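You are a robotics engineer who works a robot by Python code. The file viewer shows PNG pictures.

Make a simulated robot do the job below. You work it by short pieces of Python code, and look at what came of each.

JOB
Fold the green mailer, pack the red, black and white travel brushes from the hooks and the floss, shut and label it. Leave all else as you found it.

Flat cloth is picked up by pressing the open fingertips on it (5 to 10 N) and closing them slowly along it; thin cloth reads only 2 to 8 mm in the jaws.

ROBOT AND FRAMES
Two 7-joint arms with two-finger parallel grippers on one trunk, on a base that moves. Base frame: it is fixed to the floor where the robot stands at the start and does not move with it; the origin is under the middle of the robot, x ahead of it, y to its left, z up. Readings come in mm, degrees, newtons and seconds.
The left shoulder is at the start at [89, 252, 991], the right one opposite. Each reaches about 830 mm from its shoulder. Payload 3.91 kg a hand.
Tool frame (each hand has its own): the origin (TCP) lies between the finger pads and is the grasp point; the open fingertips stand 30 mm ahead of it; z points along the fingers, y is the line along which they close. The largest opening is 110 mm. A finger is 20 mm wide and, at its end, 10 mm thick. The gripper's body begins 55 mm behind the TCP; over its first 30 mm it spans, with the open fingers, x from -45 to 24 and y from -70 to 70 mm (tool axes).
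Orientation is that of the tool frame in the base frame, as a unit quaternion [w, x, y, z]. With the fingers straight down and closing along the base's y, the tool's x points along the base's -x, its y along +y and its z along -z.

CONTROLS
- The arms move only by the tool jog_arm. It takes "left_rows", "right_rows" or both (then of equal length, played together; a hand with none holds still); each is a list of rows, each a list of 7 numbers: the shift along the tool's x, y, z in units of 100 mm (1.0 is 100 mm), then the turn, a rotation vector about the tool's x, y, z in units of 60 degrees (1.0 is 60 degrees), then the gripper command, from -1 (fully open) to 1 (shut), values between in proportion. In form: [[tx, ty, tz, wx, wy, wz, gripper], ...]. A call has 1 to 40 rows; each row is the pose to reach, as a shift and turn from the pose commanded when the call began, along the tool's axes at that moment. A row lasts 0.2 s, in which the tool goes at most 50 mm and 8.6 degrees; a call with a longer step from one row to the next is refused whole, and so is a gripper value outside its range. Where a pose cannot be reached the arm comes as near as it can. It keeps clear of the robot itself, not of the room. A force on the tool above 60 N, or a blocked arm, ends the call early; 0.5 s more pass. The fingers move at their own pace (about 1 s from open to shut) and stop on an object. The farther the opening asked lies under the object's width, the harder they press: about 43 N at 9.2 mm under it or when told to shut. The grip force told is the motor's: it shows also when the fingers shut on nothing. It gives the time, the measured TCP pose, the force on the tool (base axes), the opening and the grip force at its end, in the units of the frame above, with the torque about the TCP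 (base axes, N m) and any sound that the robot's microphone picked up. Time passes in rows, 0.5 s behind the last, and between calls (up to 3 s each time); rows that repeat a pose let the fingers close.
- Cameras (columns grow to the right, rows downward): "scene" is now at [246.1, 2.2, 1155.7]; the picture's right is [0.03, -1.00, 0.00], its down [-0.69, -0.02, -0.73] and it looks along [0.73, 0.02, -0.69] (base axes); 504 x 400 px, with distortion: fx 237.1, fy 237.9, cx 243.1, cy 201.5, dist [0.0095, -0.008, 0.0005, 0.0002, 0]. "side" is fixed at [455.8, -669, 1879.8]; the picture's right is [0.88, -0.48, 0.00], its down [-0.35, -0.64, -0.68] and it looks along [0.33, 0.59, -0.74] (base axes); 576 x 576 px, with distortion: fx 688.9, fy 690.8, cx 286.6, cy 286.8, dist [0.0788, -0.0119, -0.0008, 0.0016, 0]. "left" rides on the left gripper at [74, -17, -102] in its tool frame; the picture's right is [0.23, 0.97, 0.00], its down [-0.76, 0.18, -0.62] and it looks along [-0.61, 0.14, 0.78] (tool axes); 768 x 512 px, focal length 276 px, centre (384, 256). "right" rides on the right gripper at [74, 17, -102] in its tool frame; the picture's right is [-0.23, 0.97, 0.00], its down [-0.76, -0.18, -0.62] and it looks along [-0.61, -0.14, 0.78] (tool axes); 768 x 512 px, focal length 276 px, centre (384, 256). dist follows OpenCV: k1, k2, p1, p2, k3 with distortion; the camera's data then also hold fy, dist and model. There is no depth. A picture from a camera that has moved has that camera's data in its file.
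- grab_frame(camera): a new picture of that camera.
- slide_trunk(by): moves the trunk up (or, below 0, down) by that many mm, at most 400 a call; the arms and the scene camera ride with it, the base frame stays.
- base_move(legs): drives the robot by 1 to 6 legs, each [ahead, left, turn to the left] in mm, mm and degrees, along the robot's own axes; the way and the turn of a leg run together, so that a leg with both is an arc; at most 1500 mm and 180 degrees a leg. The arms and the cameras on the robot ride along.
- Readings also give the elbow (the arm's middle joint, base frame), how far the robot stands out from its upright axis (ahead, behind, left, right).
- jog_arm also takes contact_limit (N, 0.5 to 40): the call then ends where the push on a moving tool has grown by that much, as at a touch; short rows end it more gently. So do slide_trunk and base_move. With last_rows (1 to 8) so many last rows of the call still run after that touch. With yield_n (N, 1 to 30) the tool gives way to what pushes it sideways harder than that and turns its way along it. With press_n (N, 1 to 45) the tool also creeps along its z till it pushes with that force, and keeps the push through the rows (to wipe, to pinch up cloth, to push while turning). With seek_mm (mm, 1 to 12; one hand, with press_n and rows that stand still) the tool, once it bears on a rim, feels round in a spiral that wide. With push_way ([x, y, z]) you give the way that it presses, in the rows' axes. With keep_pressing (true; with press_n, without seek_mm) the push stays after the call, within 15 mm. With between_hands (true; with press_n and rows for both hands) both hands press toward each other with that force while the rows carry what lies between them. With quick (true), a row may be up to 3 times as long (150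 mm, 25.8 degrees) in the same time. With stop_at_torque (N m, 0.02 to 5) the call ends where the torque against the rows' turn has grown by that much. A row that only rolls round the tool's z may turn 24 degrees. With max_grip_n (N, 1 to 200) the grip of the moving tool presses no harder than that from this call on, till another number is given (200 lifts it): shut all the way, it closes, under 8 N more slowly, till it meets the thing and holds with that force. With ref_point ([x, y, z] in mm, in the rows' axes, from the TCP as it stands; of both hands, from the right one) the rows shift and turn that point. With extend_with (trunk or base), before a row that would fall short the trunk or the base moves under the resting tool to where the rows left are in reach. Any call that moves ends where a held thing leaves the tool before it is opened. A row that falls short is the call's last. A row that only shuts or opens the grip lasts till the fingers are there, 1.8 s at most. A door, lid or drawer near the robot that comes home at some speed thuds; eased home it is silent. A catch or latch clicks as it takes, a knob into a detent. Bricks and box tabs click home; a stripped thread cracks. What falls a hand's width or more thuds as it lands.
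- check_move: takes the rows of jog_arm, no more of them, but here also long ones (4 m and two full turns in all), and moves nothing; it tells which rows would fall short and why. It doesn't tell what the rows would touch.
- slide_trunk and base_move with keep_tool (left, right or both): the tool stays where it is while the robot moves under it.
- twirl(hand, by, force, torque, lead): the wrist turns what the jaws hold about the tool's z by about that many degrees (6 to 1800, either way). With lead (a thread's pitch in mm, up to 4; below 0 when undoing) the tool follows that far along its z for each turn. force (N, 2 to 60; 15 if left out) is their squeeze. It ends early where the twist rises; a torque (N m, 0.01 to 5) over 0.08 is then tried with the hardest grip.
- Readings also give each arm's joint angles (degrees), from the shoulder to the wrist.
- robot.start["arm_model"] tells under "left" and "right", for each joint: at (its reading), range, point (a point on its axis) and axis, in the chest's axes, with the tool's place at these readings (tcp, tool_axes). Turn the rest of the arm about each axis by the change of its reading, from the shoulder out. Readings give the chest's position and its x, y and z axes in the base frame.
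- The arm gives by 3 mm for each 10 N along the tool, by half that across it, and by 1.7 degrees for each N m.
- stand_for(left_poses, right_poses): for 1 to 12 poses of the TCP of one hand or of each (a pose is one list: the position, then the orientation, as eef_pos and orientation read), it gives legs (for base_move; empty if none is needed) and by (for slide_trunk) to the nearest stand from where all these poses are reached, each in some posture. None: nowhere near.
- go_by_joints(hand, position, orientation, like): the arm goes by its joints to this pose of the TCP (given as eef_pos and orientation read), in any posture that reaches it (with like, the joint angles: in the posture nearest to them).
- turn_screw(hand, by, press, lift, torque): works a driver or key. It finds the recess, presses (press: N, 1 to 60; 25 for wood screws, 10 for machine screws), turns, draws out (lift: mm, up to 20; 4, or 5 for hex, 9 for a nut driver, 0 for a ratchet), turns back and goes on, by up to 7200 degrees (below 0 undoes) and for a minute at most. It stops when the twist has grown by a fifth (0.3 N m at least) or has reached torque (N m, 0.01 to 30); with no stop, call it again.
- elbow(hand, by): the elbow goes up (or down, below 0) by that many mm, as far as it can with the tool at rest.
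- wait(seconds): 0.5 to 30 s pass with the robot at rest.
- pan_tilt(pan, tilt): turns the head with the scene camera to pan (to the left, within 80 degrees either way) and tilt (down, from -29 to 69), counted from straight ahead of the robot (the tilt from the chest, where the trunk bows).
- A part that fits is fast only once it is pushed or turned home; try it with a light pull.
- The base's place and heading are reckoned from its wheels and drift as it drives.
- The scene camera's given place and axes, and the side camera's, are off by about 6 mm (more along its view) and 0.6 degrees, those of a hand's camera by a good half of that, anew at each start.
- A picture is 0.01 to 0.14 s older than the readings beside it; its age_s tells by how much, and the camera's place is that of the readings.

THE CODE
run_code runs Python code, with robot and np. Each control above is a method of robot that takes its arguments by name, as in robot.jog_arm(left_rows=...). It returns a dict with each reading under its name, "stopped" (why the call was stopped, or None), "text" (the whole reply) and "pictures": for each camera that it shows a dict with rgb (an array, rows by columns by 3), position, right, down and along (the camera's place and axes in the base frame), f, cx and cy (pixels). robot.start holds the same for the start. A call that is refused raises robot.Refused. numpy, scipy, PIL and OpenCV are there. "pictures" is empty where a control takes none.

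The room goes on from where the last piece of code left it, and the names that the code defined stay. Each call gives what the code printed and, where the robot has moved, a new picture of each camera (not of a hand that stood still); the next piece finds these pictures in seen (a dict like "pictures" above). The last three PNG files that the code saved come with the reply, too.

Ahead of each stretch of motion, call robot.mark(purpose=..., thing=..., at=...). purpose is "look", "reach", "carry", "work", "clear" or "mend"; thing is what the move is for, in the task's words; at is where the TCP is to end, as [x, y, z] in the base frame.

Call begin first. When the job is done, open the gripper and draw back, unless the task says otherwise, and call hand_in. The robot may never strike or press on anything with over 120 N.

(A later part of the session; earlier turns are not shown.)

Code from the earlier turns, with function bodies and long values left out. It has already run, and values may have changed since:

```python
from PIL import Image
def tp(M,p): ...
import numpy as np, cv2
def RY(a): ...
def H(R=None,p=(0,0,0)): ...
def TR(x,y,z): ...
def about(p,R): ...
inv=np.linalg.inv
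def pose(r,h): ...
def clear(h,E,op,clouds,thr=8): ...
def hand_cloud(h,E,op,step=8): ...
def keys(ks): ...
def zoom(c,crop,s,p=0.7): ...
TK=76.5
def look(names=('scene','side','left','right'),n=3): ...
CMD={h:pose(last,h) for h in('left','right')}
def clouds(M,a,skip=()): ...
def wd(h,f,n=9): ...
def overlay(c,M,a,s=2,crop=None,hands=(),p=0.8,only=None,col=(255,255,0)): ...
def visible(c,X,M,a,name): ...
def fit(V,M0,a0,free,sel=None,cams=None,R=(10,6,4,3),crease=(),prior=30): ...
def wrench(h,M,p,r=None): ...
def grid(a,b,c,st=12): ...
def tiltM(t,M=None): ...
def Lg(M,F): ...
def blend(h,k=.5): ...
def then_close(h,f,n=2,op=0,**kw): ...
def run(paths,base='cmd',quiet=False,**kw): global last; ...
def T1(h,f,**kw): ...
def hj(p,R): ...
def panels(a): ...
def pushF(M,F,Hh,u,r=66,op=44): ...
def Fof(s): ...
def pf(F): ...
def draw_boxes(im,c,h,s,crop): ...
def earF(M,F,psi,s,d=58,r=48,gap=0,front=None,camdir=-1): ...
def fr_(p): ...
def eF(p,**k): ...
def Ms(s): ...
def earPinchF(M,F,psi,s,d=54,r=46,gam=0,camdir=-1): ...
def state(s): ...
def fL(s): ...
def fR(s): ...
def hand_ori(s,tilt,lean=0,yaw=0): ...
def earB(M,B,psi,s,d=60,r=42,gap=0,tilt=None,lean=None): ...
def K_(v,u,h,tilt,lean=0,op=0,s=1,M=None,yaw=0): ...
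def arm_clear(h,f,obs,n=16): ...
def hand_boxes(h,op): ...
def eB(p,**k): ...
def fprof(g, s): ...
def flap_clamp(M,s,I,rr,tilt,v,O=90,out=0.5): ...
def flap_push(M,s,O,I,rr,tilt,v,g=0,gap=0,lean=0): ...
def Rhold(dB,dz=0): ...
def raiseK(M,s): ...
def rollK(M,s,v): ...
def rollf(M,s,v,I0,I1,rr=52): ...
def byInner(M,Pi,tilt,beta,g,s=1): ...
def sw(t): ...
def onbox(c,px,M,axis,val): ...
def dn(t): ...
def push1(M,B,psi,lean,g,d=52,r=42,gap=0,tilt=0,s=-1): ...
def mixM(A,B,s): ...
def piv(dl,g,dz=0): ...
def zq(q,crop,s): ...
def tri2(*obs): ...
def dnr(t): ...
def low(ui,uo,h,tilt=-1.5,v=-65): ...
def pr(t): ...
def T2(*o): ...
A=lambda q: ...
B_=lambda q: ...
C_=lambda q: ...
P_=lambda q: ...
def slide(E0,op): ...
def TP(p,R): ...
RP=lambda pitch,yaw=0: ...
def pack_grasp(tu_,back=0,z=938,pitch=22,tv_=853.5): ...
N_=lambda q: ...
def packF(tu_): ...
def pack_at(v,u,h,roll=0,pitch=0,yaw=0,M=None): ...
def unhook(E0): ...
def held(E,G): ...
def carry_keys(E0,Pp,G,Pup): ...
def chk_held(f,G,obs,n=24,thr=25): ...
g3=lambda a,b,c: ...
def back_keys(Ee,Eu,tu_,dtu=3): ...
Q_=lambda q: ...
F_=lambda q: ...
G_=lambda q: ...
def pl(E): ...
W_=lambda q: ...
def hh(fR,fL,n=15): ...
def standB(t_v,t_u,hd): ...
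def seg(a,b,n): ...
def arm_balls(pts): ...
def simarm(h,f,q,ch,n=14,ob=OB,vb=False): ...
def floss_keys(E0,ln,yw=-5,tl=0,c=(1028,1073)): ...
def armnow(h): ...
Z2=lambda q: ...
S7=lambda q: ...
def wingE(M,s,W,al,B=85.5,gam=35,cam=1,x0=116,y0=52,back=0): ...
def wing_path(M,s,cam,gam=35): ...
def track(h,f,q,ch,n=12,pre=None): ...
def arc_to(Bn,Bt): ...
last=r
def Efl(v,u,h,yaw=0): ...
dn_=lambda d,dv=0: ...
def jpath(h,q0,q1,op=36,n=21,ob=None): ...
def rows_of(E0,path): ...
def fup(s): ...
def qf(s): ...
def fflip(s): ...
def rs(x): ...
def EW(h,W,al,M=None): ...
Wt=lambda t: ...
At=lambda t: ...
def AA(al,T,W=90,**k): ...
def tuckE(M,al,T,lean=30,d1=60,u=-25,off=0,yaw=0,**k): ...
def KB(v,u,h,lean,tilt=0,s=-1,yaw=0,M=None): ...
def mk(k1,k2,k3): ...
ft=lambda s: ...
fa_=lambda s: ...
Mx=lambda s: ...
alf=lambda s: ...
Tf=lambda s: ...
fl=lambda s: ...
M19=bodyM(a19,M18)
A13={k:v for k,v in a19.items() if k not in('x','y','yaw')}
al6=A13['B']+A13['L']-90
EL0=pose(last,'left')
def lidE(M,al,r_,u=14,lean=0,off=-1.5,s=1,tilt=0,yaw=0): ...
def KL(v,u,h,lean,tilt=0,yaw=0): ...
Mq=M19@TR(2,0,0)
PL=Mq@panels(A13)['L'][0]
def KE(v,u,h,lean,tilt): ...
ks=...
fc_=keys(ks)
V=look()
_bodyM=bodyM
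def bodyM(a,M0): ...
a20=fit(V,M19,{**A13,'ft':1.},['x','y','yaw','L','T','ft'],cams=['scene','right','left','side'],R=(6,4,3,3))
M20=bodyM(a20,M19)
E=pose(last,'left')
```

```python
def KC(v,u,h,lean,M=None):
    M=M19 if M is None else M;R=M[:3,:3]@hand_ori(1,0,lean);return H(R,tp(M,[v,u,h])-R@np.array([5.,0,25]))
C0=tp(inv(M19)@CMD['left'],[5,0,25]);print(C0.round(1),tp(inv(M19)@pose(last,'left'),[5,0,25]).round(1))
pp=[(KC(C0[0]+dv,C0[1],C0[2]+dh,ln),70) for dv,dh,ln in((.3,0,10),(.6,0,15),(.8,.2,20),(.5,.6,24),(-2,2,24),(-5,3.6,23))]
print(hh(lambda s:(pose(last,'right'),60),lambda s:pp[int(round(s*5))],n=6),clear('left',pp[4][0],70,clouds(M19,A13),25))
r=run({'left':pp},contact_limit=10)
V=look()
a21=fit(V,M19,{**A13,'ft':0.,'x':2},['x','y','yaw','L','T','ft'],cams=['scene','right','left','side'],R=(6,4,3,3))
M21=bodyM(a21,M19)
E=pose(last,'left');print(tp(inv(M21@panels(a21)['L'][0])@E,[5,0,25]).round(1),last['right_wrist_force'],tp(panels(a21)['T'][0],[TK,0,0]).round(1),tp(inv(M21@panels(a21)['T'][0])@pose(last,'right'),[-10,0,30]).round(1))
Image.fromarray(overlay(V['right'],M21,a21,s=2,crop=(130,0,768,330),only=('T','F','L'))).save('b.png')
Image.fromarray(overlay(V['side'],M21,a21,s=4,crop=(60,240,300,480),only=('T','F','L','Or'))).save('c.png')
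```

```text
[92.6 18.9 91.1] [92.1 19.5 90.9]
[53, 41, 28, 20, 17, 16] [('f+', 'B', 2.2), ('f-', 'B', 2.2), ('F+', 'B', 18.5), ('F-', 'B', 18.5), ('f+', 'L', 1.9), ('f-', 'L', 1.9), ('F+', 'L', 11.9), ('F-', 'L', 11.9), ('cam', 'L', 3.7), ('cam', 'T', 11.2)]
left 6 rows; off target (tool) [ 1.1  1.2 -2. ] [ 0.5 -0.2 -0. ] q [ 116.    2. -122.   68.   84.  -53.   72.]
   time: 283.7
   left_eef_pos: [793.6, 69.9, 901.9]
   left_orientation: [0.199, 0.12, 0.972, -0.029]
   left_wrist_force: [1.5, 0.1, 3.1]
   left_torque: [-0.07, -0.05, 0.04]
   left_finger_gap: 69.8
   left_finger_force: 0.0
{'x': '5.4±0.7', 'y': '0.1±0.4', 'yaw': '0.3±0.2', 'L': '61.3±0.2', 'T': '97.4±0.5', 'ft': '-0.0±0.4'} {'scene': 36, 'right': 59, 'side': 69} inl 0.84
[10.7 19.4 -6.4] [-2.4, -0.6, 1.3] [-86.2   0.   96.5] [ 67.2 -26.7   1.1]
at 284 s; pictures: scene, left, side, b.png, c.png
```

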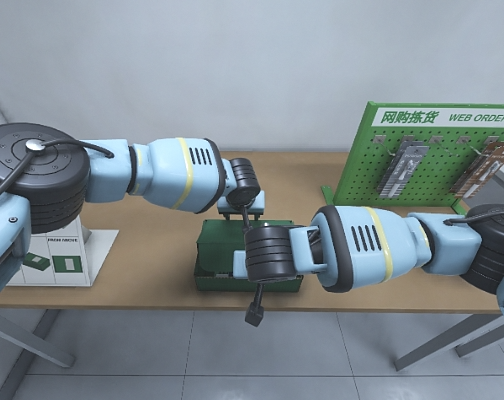

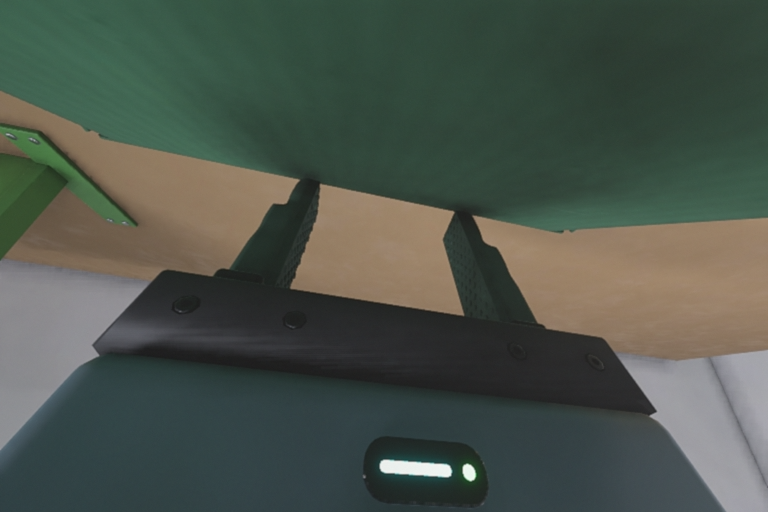

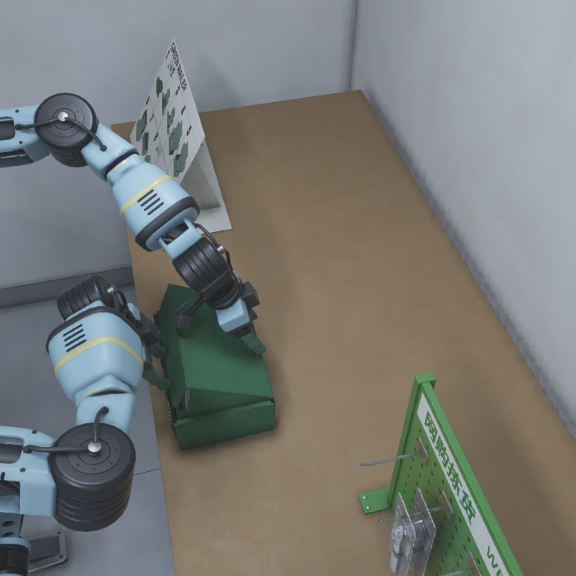

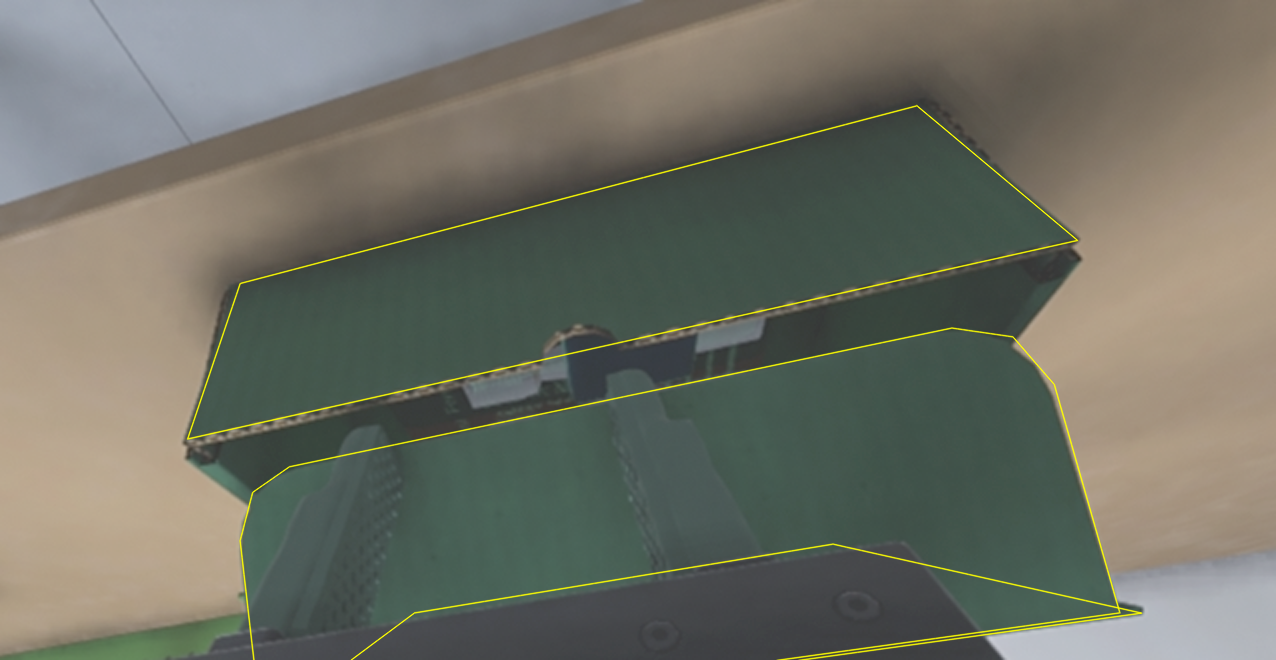

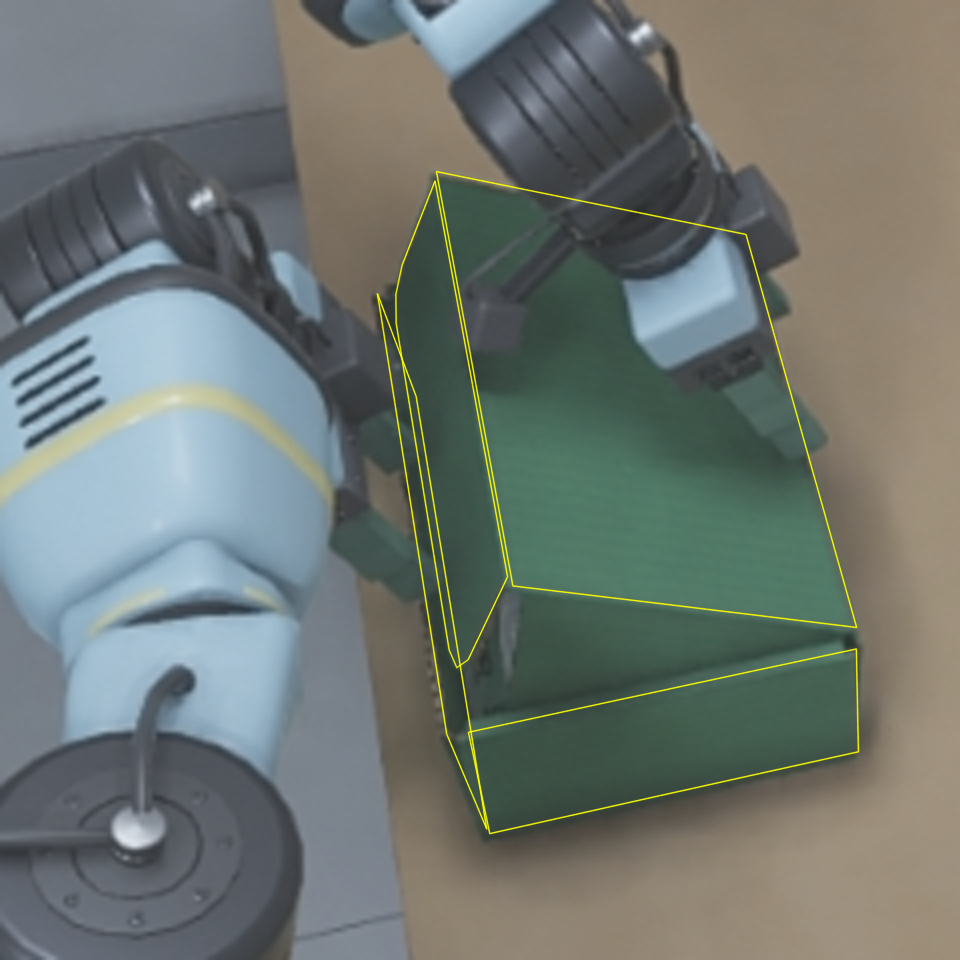

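```python
M21=bodyM({**a21,'ft':0.},M19);A13={k:v for k,v in a21.items() if k not in('x','y','yaw','ft')};al7=A13['B']+A13['L']-90
def lidC(M,al,r_,z,lean,u=19):
    PL=M@panels(AA(al,100))['L'][0];R=M[:3,:3]@hand_ori(1,0,lean);return H(R,tp(PL,[r_,u,z])-R@np.array([5.,0,25]))
Cc=tp(inv(M21@panels(A13)['L'][0])@CMD['left'],[5,0,25]);print(Cc.round(1))
fs_=lambda s:(lidC(M21,al7,Cc[0]+(62-Cc[0])*s,Cc[2]-.3*s,np.interp(s,[0,.35,.7,1],[23,11,3,-1]),u=Cc[1]),70)
cl=clouds(M21,A13);Rc=hand_cloud('right',pose(last,'right'),60)
cs=[[x for x in clear('left',fs_(s)[0],70,{'L':cl['L'],'R':Rc},40) if x[0][0] not in 'fF'] for s in np.linspace(0,1,6)];print(cs)
assert min(x[2] for c_ in cs[1:] for x in c_)>12
r=run({'left':[fs_(s) for s in np.linspace(0,1,11)[1:]]+[fs_(1)]},contact_limit=12)
V=look()
a22=fit(V,M21,A13,['x','y','yaw','L','T'],cams=['scene','right','left','side'],R=(6,4,3,3))
M22=bodyM(a22,M21)
E=pose(last,'left');print(tp(inv(M22@panels(a22)['L'][0])@E,[5,0,25]).round(1),last['right_wrist_force'],tp(panels(a22)['T'][0],[TK,0,0]).round(1),tp(inv(M22@panels(a22)['T'][0])@pose(last,'right'),[-10,0,30]).round(1))
Image.fromarray(overlay(V['right'],M22,a22,s=2,crop=(130,0,768,330),only=('T','F','L'))).save('b.png')
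Image.fromarray(overlay(V['side'],M22,a22,s=4,crop=(60,240,300,480),only=('T','F','L','Or'))).save('c.png')
```

```text
[ 8.4 18.4 -5.9]
[[('c+', 'L', 38.2), ('c-', 'L', 38.2), ('body', 'L', 39.6), ('cam', 'L', 1.4), ('br', 'L', 36.2), ('cam', 'R', 18.0)], [('cam', 'L', 20.8), ('cam', 'R', 28.2)], [('cam', 'L', 39.3), ('cam', 'R', 34.5)], [('cam', 'R', 39.0)], [], []]
left 11 rows; off target (tool) [ 1.2  0.2 -1.5] [-0.   0.  -0.2] q [ 113.    1. -111.   55.  105.  -75.   52.]
   time: 286.1
   left_eef_pos: [759.3, 77.2, 929.1]
   left_orientation: [-0.009, 0.117, 0.993, 0.001]
   left_wrist_force: [2.2, -0.1, 1.6]
   left_torque: [-0.03, -0.06, 0.01]
   left_finger_gap: 69.8
   left_finger_force: 0.0
{'x': '1.1±0.4', 'y': '-0.1±0.5', 'yaw': '-0.4±0.2', 'L': '61.6±0.2', 'T': '96.6±0.6'} {'scene': 41, 'right': 65, 'side': 66} inl 0.8
[64.8 19.  -6.7] [-2.3, -0.1, 1.2] [-87.2   0.   96.1] [ 67.  -27.2   1.1]
at 286 s; pictures: scene, left, side, b.png, c.png
```

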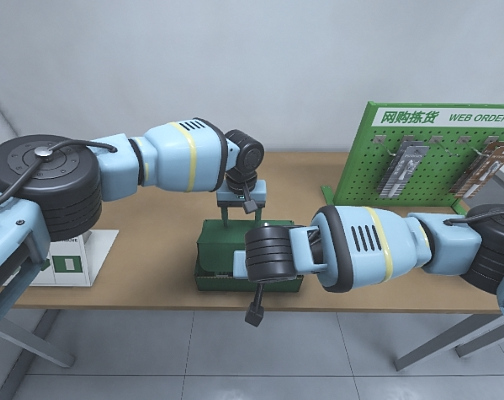

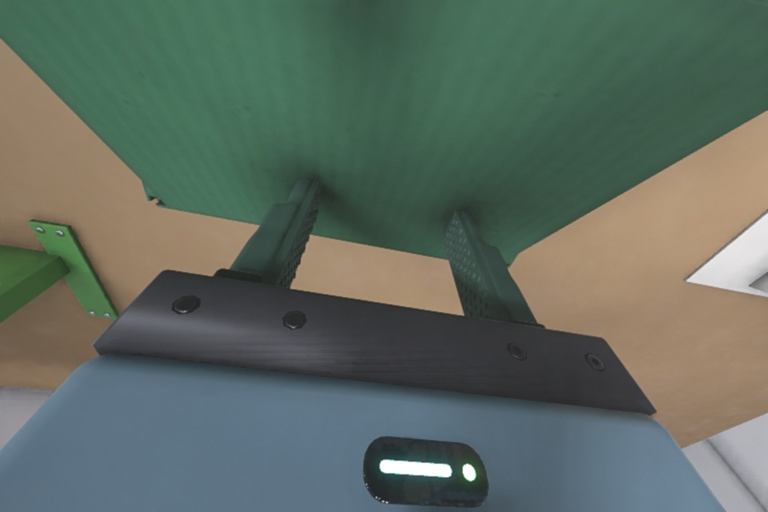

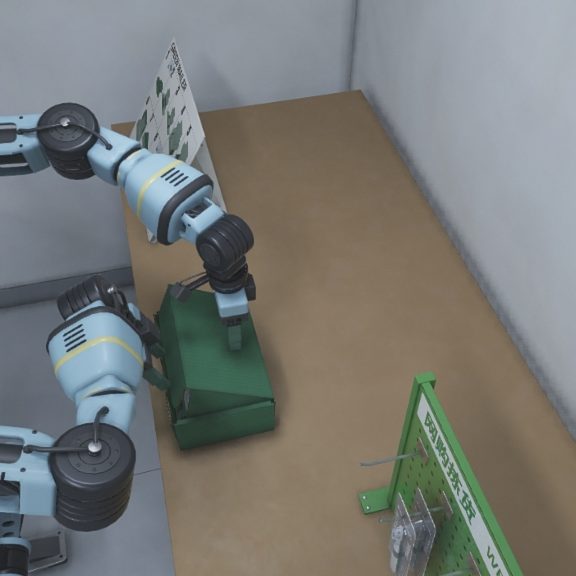

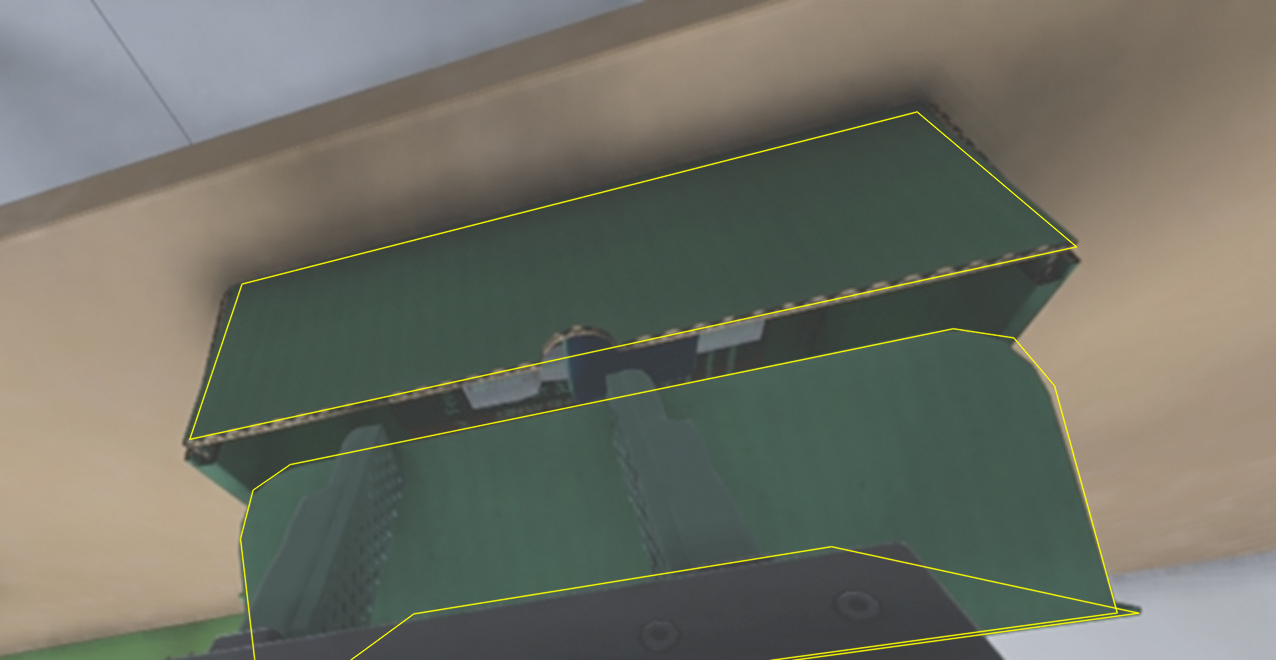

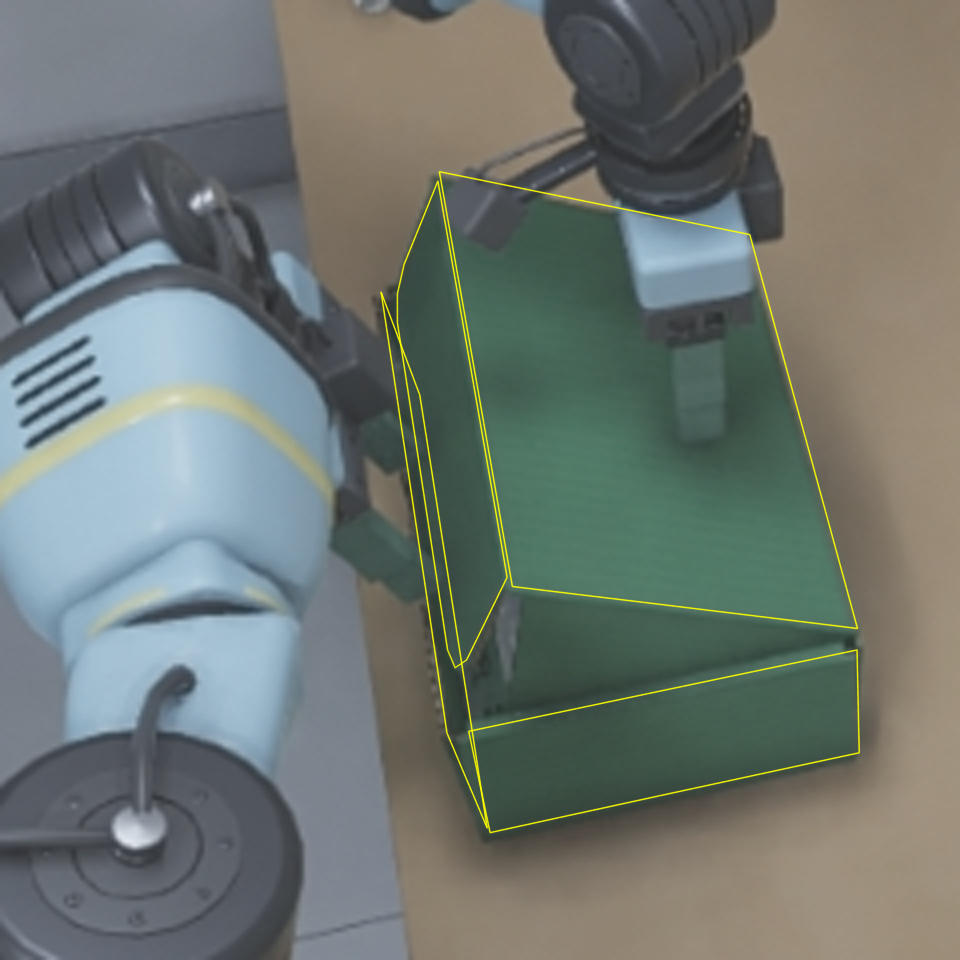

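```python
A13={k:v for k,v in a22.items() if k not in('x','y','yaw','ft')};al8=A13['B']+A13['L']-90
Cc=tp(inv(M22@panels(A13)['L'][0])@CMD['left'],[5,0,25]);print(Cc.round(1))
als=[61.5,62.5,63.5,65,67,69,71,73,75,75];dvs=[1.5,4,6,6.5,6.5,6.5,6,5,4,4]
ER0=CMD['right']
P={'left':[(lidC(M22,a_,Cc[0],Cc[2],-1,u=Cc[1]),70) for a_ in als],'right':[(M22@TR(d,0,0)@inv(M22)@ER0,60) for d in dvs]}
print(hh(lambda s:P['right'][int(round(s*9))],lambda s:P['left'][int(round(s*9))],n=4),clear('right',P['right'][-1][0],60,{'L':clouds(M22,AA(74,100))['L'],'F':clouds(M22,A13)['F']},20))
robot.mark(purpose='work',thing='mailer lid',at=P['left'][-1][0][:3,3].tolist())
r=run(P,contact_limit=16)
V=look()
PLn=lambda al:tp(inv(M22@panels(AA(al,100))['L'][0])@pose(last,'left'),[5,0,25])[2]+6.7
from scipy.optimize import brentq
alk=brentq(PLn,50,95);print('alpha from left tips',round(alk,1))
a23=fit(V,M22,AA(alk,100),['x','y','yaw','L','T'],cams=['scene','right','left','side'],R=(6,4,3,3))
M23=bodyM(a23,M22);print(tp(panels(a23)['T'][0],[TK,0,0]).round(1))
Image.fromarray(overlay(V['right'],M23,a23,s=2,crop=(130,0,768,330),only=('T','F','L'))).save('b.png')
Image.fromarray(overlay(V['side'],None,a23,s=4,crop=(60,240,300,480),only=('T','F','L','Or'))).save('c.png')
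```

```text
[63.  18.7 -6. ]
[37, 29, 25, 23] [('f+', 'L', 16.0), ('f-', 'L', 15.7), ('F+', 'L', 15.2), ('F-', 'L', 15.0), ('f+', 'F', 14.0), ('f-', 'F', 14.0)]
left 10 rows; off target (tool) [ 0.8 -0.1 -2.1] [-0.1 -0.2 -0.3] q [ 112.    1. -113.   57.  105.  -73.   52.]
right 10 rows; off target (tool) [-0.  -1.3  0. ] [-0.1 -0.1 -0.2] q [ 97.  20. -96. 112.  52. -87.  95.]
   time: 288.3
   left_eef_pos: [752.0, 78.6, 915.4]
   left_orientation: [-0.007, 0.12, 0.993, 0.001]
   left_wrist_force: [2.7, -0.4, 4.2]
   left_torque: [-0.02, -0.04, 0.02]
   left_finger_gap: 69.7
   left_finger_force: 0.1
   right_eef_pos: [615.3, 65.0, 909.3]
   right_orientation: [0.199, 0.116, 0.973, -0.024]
   right_wrist_force: [-2.1, 0.4, 0.1]
   right_torque: [0.01, 0.05, 0.06]
   right_finger_gap: 60.3
   right_finger_force: 0.1
alpha from left tips 74.0
{'x': '2.4±0.3', 'y': '3.9±0.5', 'yaw': '0.0±0.2', 'L': '84.5±7.7', 'T': '97.2±6.1'} {'scene': 24, 'right': 45, 'side': 52} inl 0.76
[-77.4   0.   27.8]
at 288 s; pictures: scene, right, left, side, b.png, c.png
```

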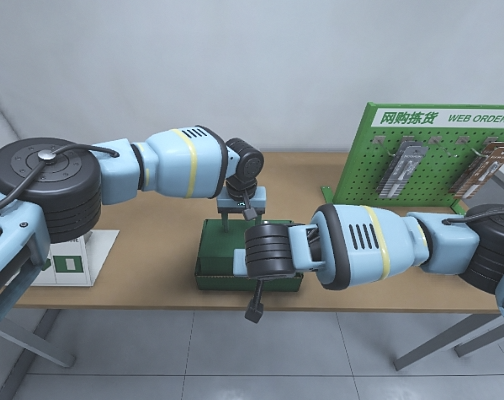

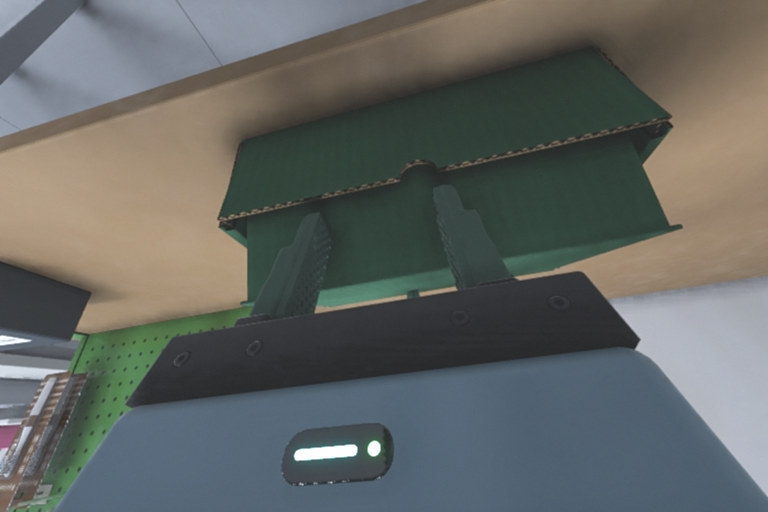

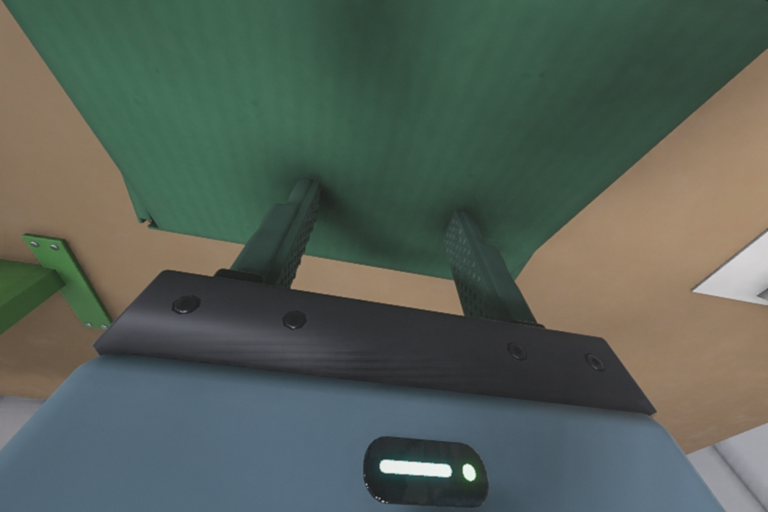

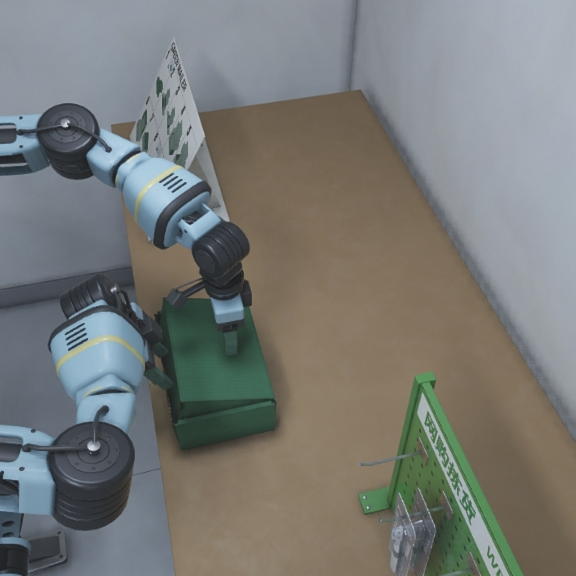

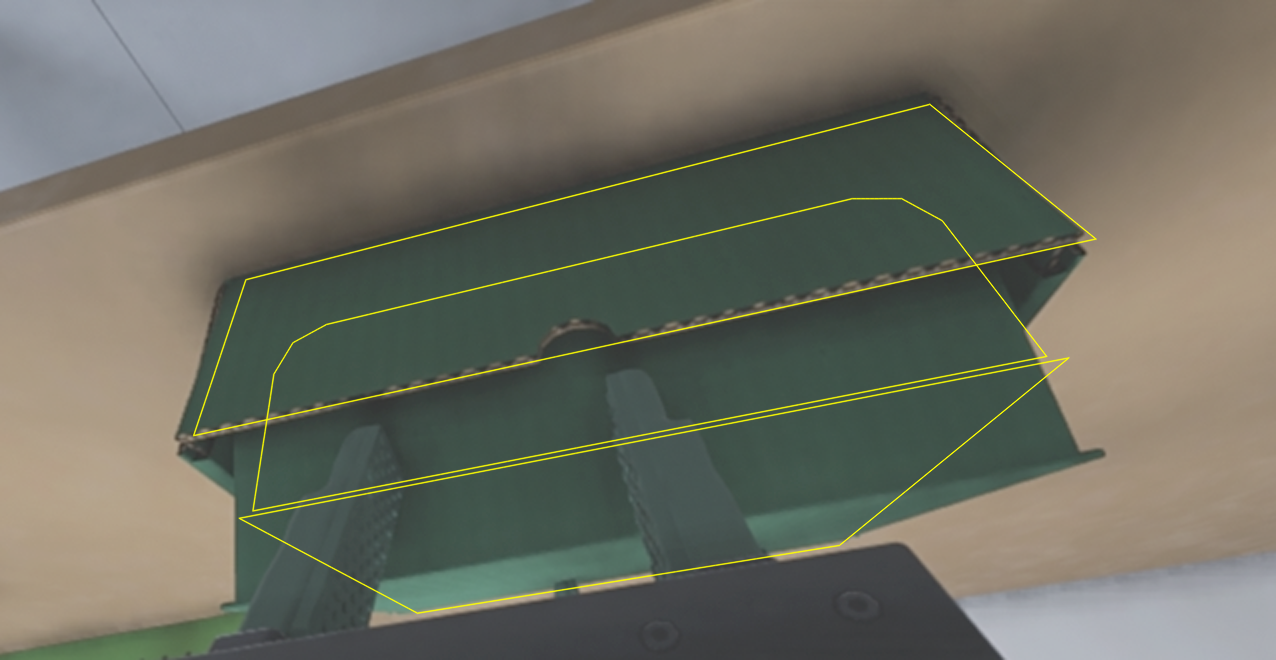

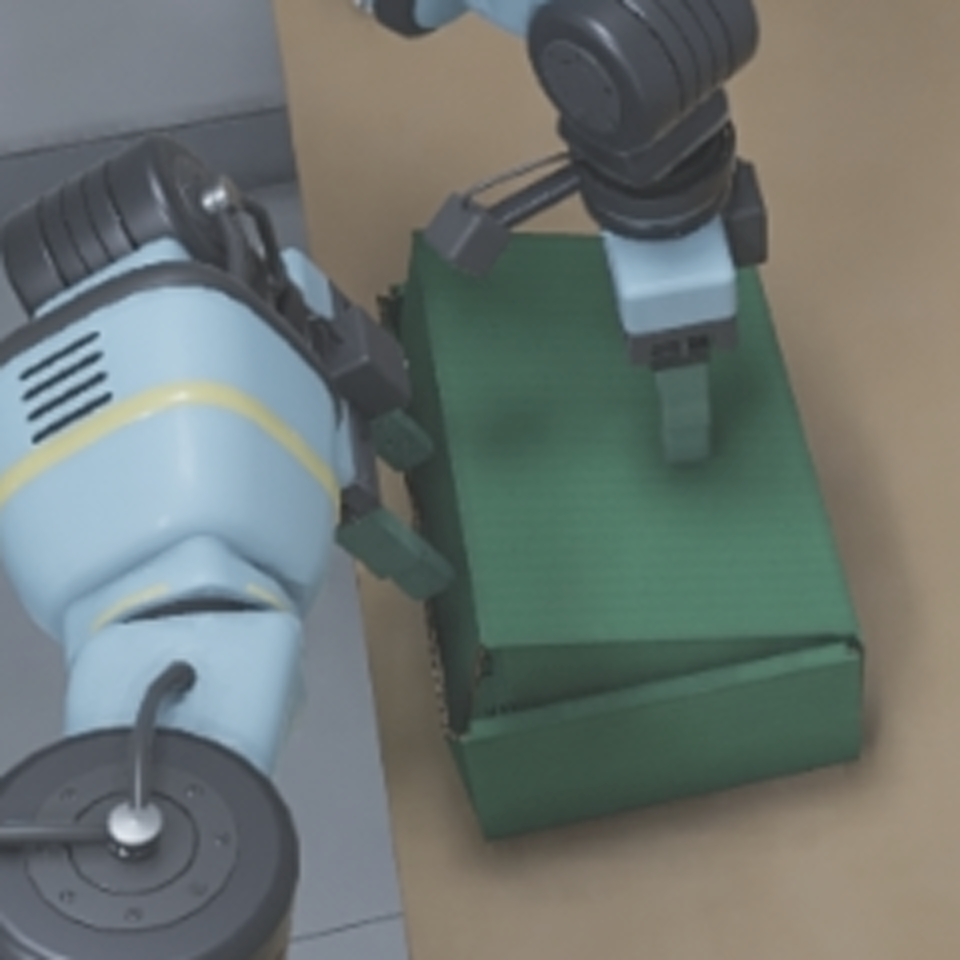

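```python
als=[75.5,77,79.5,82,84.5,87,89,90.5,92,92.5,92.5]
ER0=CMD['right'];ret=[(-3,0),(-8,1),(-13,3),(-18,5),(-22,7),(-26,9),(-30,11),(-33,13),(-36,15),(-38,16),(-38,16)]
P={'left':[(lidC(M22,a_,Cc[0],Cc[2],-1,u=Cc[1]),70) for a_ in als],'right':[(M22@TR(d,0,z)@inv(M22)@ER0,60) for d,z in ret]}
print(hh(lambda s:P['right'][int(round(s*10))],lambda s:P['left'][int(round(s*10))],n=5))
robot.mark(purpose='work',thing='mailer lid',at=P['left'][-1][0][:3,3].tolist())
r=run(P,contact_limit=14)
V=look()
alk=brentq(PLn,50,99);print('alpha from left tips',round(alk,1))
a23=fit(V,M22,AA(alk,88),['x','y','yaw','L','F'],sel=None,cams=['scene','right','left','side'],R=(5,4,3,3))
M23=bodyM(a23,M22)
Image.fromarray(overlay(V['right'],None,a23,s=2,crop=(130,0,768,330))).save('b.png')
Image.fromarray(overlay(V['side'],None,a23,s=4,crop=(60,240,300,480))).save('c.png')
```

```text
[26, 31, 36, 44, 46]
left 11 rows; off target (tool) [ 2.  -0.7 -2. ] [-0.   0.  -0.3] q [ 111.    1. -113.   58.  104.  -71.   53.]
right 11 rows; off target (tool) [ 1.  -1.7 -1.4] [-0.2 -0.2 -0.2] q [ 99.  20. -96. 120.  52. -92. 101.]
   time: 290.9
   left_eef_pos: [746.6, 79.3, 896.5]
   left_orientation: [-0.009, 0.12, 0.993, 0.001]
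   left_wrist_force: [0.0, 0.8, 3.2]
   left_torque: [0.04, -0.08, 0.04]
   left_finger_gap: 69.7
   left_finger_force: 0.0
   right_eef_pos: [576.9, 74.2, 926.2]
   right_orientation: [0.2, 0.116, 0.973, -0.023]
   right_wrist_force: [-0.5, -0.1, -1.1]
   right_torque: [0.01, -0.02, -0.04]
   right_finger_gap: 60.3
   right_finger_force: 0.2
alpha from left tips 91.3
{'x': '0.2±0.4', 'y': '3.8±0.5', 'yaw': '0.3±0.1', 'L': '89.7±0.4', 'F': '84.5±0.3'} {'scene': 14, 'right': 31, 'side': 111} inl 0.91
at 291 s; pictures: scene, right, left, side, b.png, c.png
```

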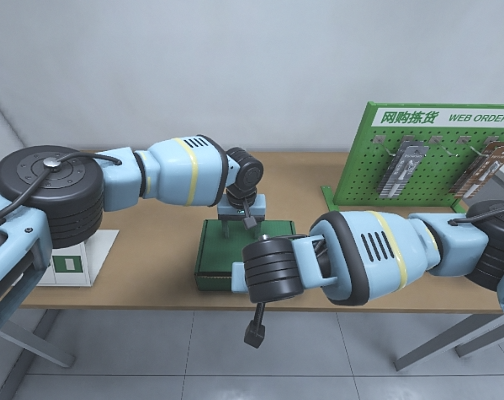

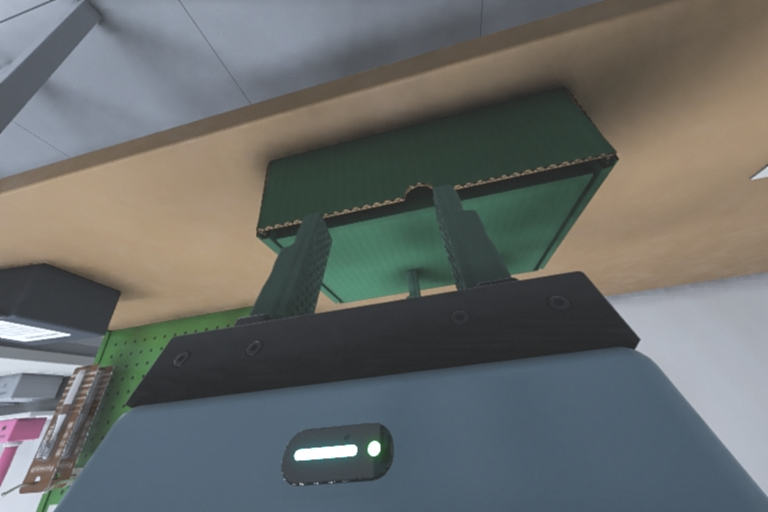

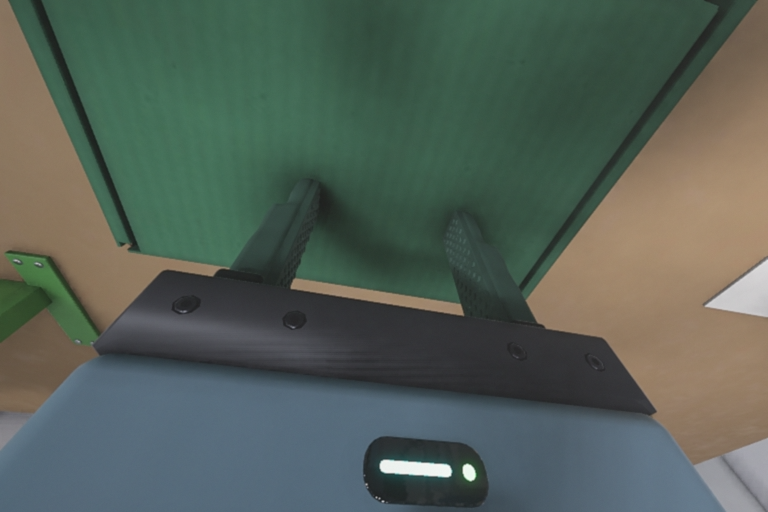

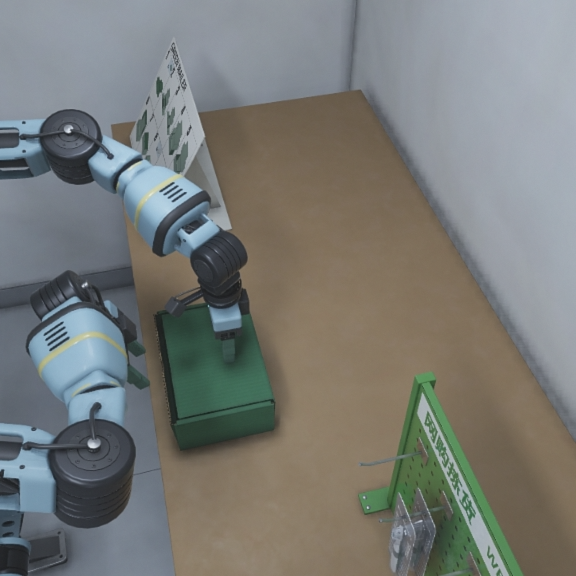

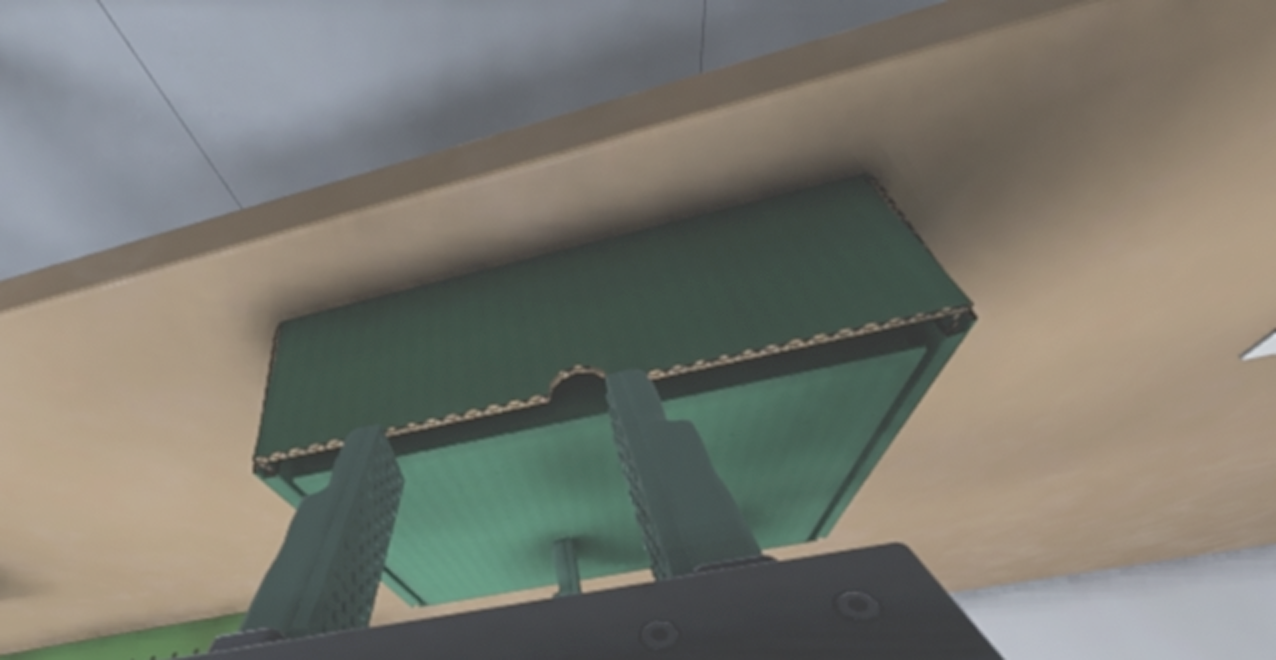

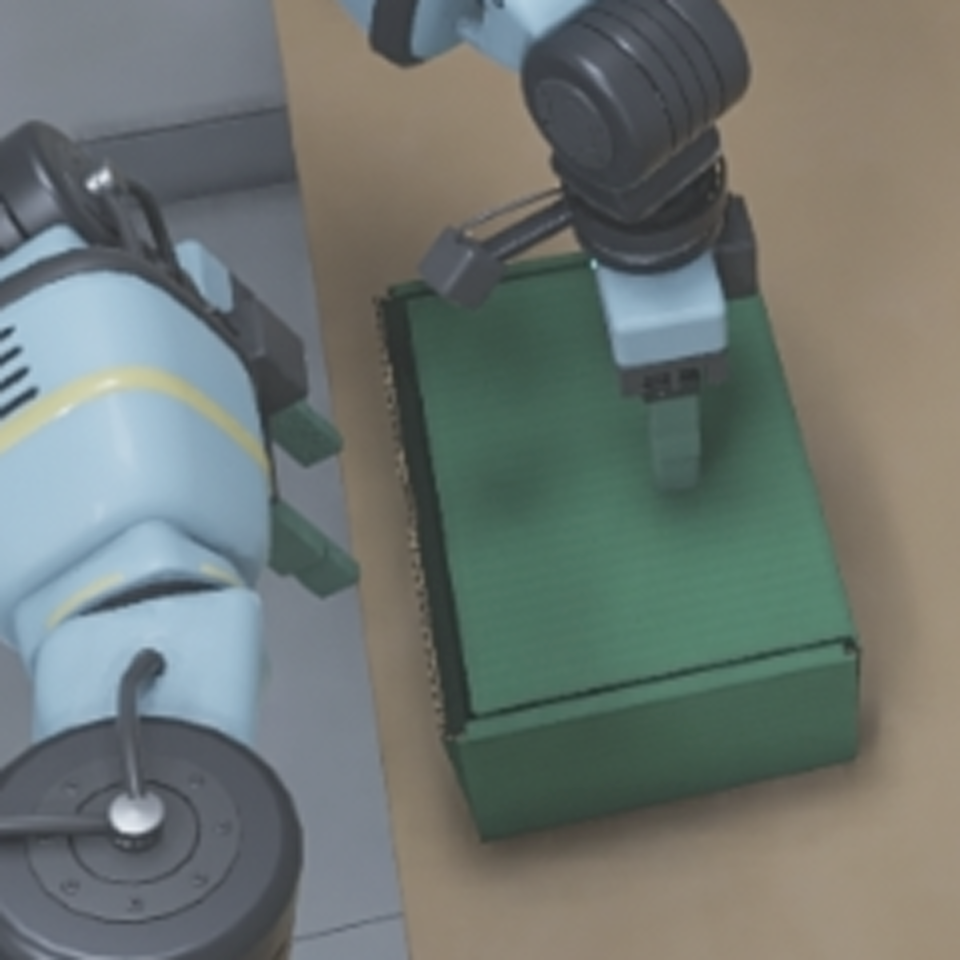

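```python
V=look(n=8)
cS=(165,395,205,435);cR=(250,215,300,265);cL=(680,0,768,50);cR2=(570,140,630,190);cS2=(145,300,185,340);cS3=(250,385,290,425)
im=np.vstack([np.hstack([zoom(V['side'],cS,12,.6),zoom(V['side'],cS3,12,.6),zoom(V['side'],cS2,12,.6)]),np.hstack([cv2.resize(zoom(V['right'],cR,10,.6),(480,480)),cv2.resize(zoom(V['right'],(570,140,620,190),10,.6),(480,480)),cv2.resize(zoom(V['left'],(690,0,768,78),6,.6),(480,480))])])
Image.fromarray(im).save('a.png')
ims=[overlay(V['side'],M22,AA(al_,88),s=6,crop=(140,290,290,460),only=('L','Sr','Sl','F','Or')) for al_ in(88,91)]
Image.fromarray(np.hstack(ims)).save('b.png')
ims=[overlay(V['right'],M22,AA(al_,88),s=3,crop=(240,70,640,320),only=('L','Sr','Sl','F')) for al_ in(88,91)]
Image.fromarray(np.vstack(ims)).save('c.png')
```

```text
at 291 s; pictures: a.png, b.png, c.png
```

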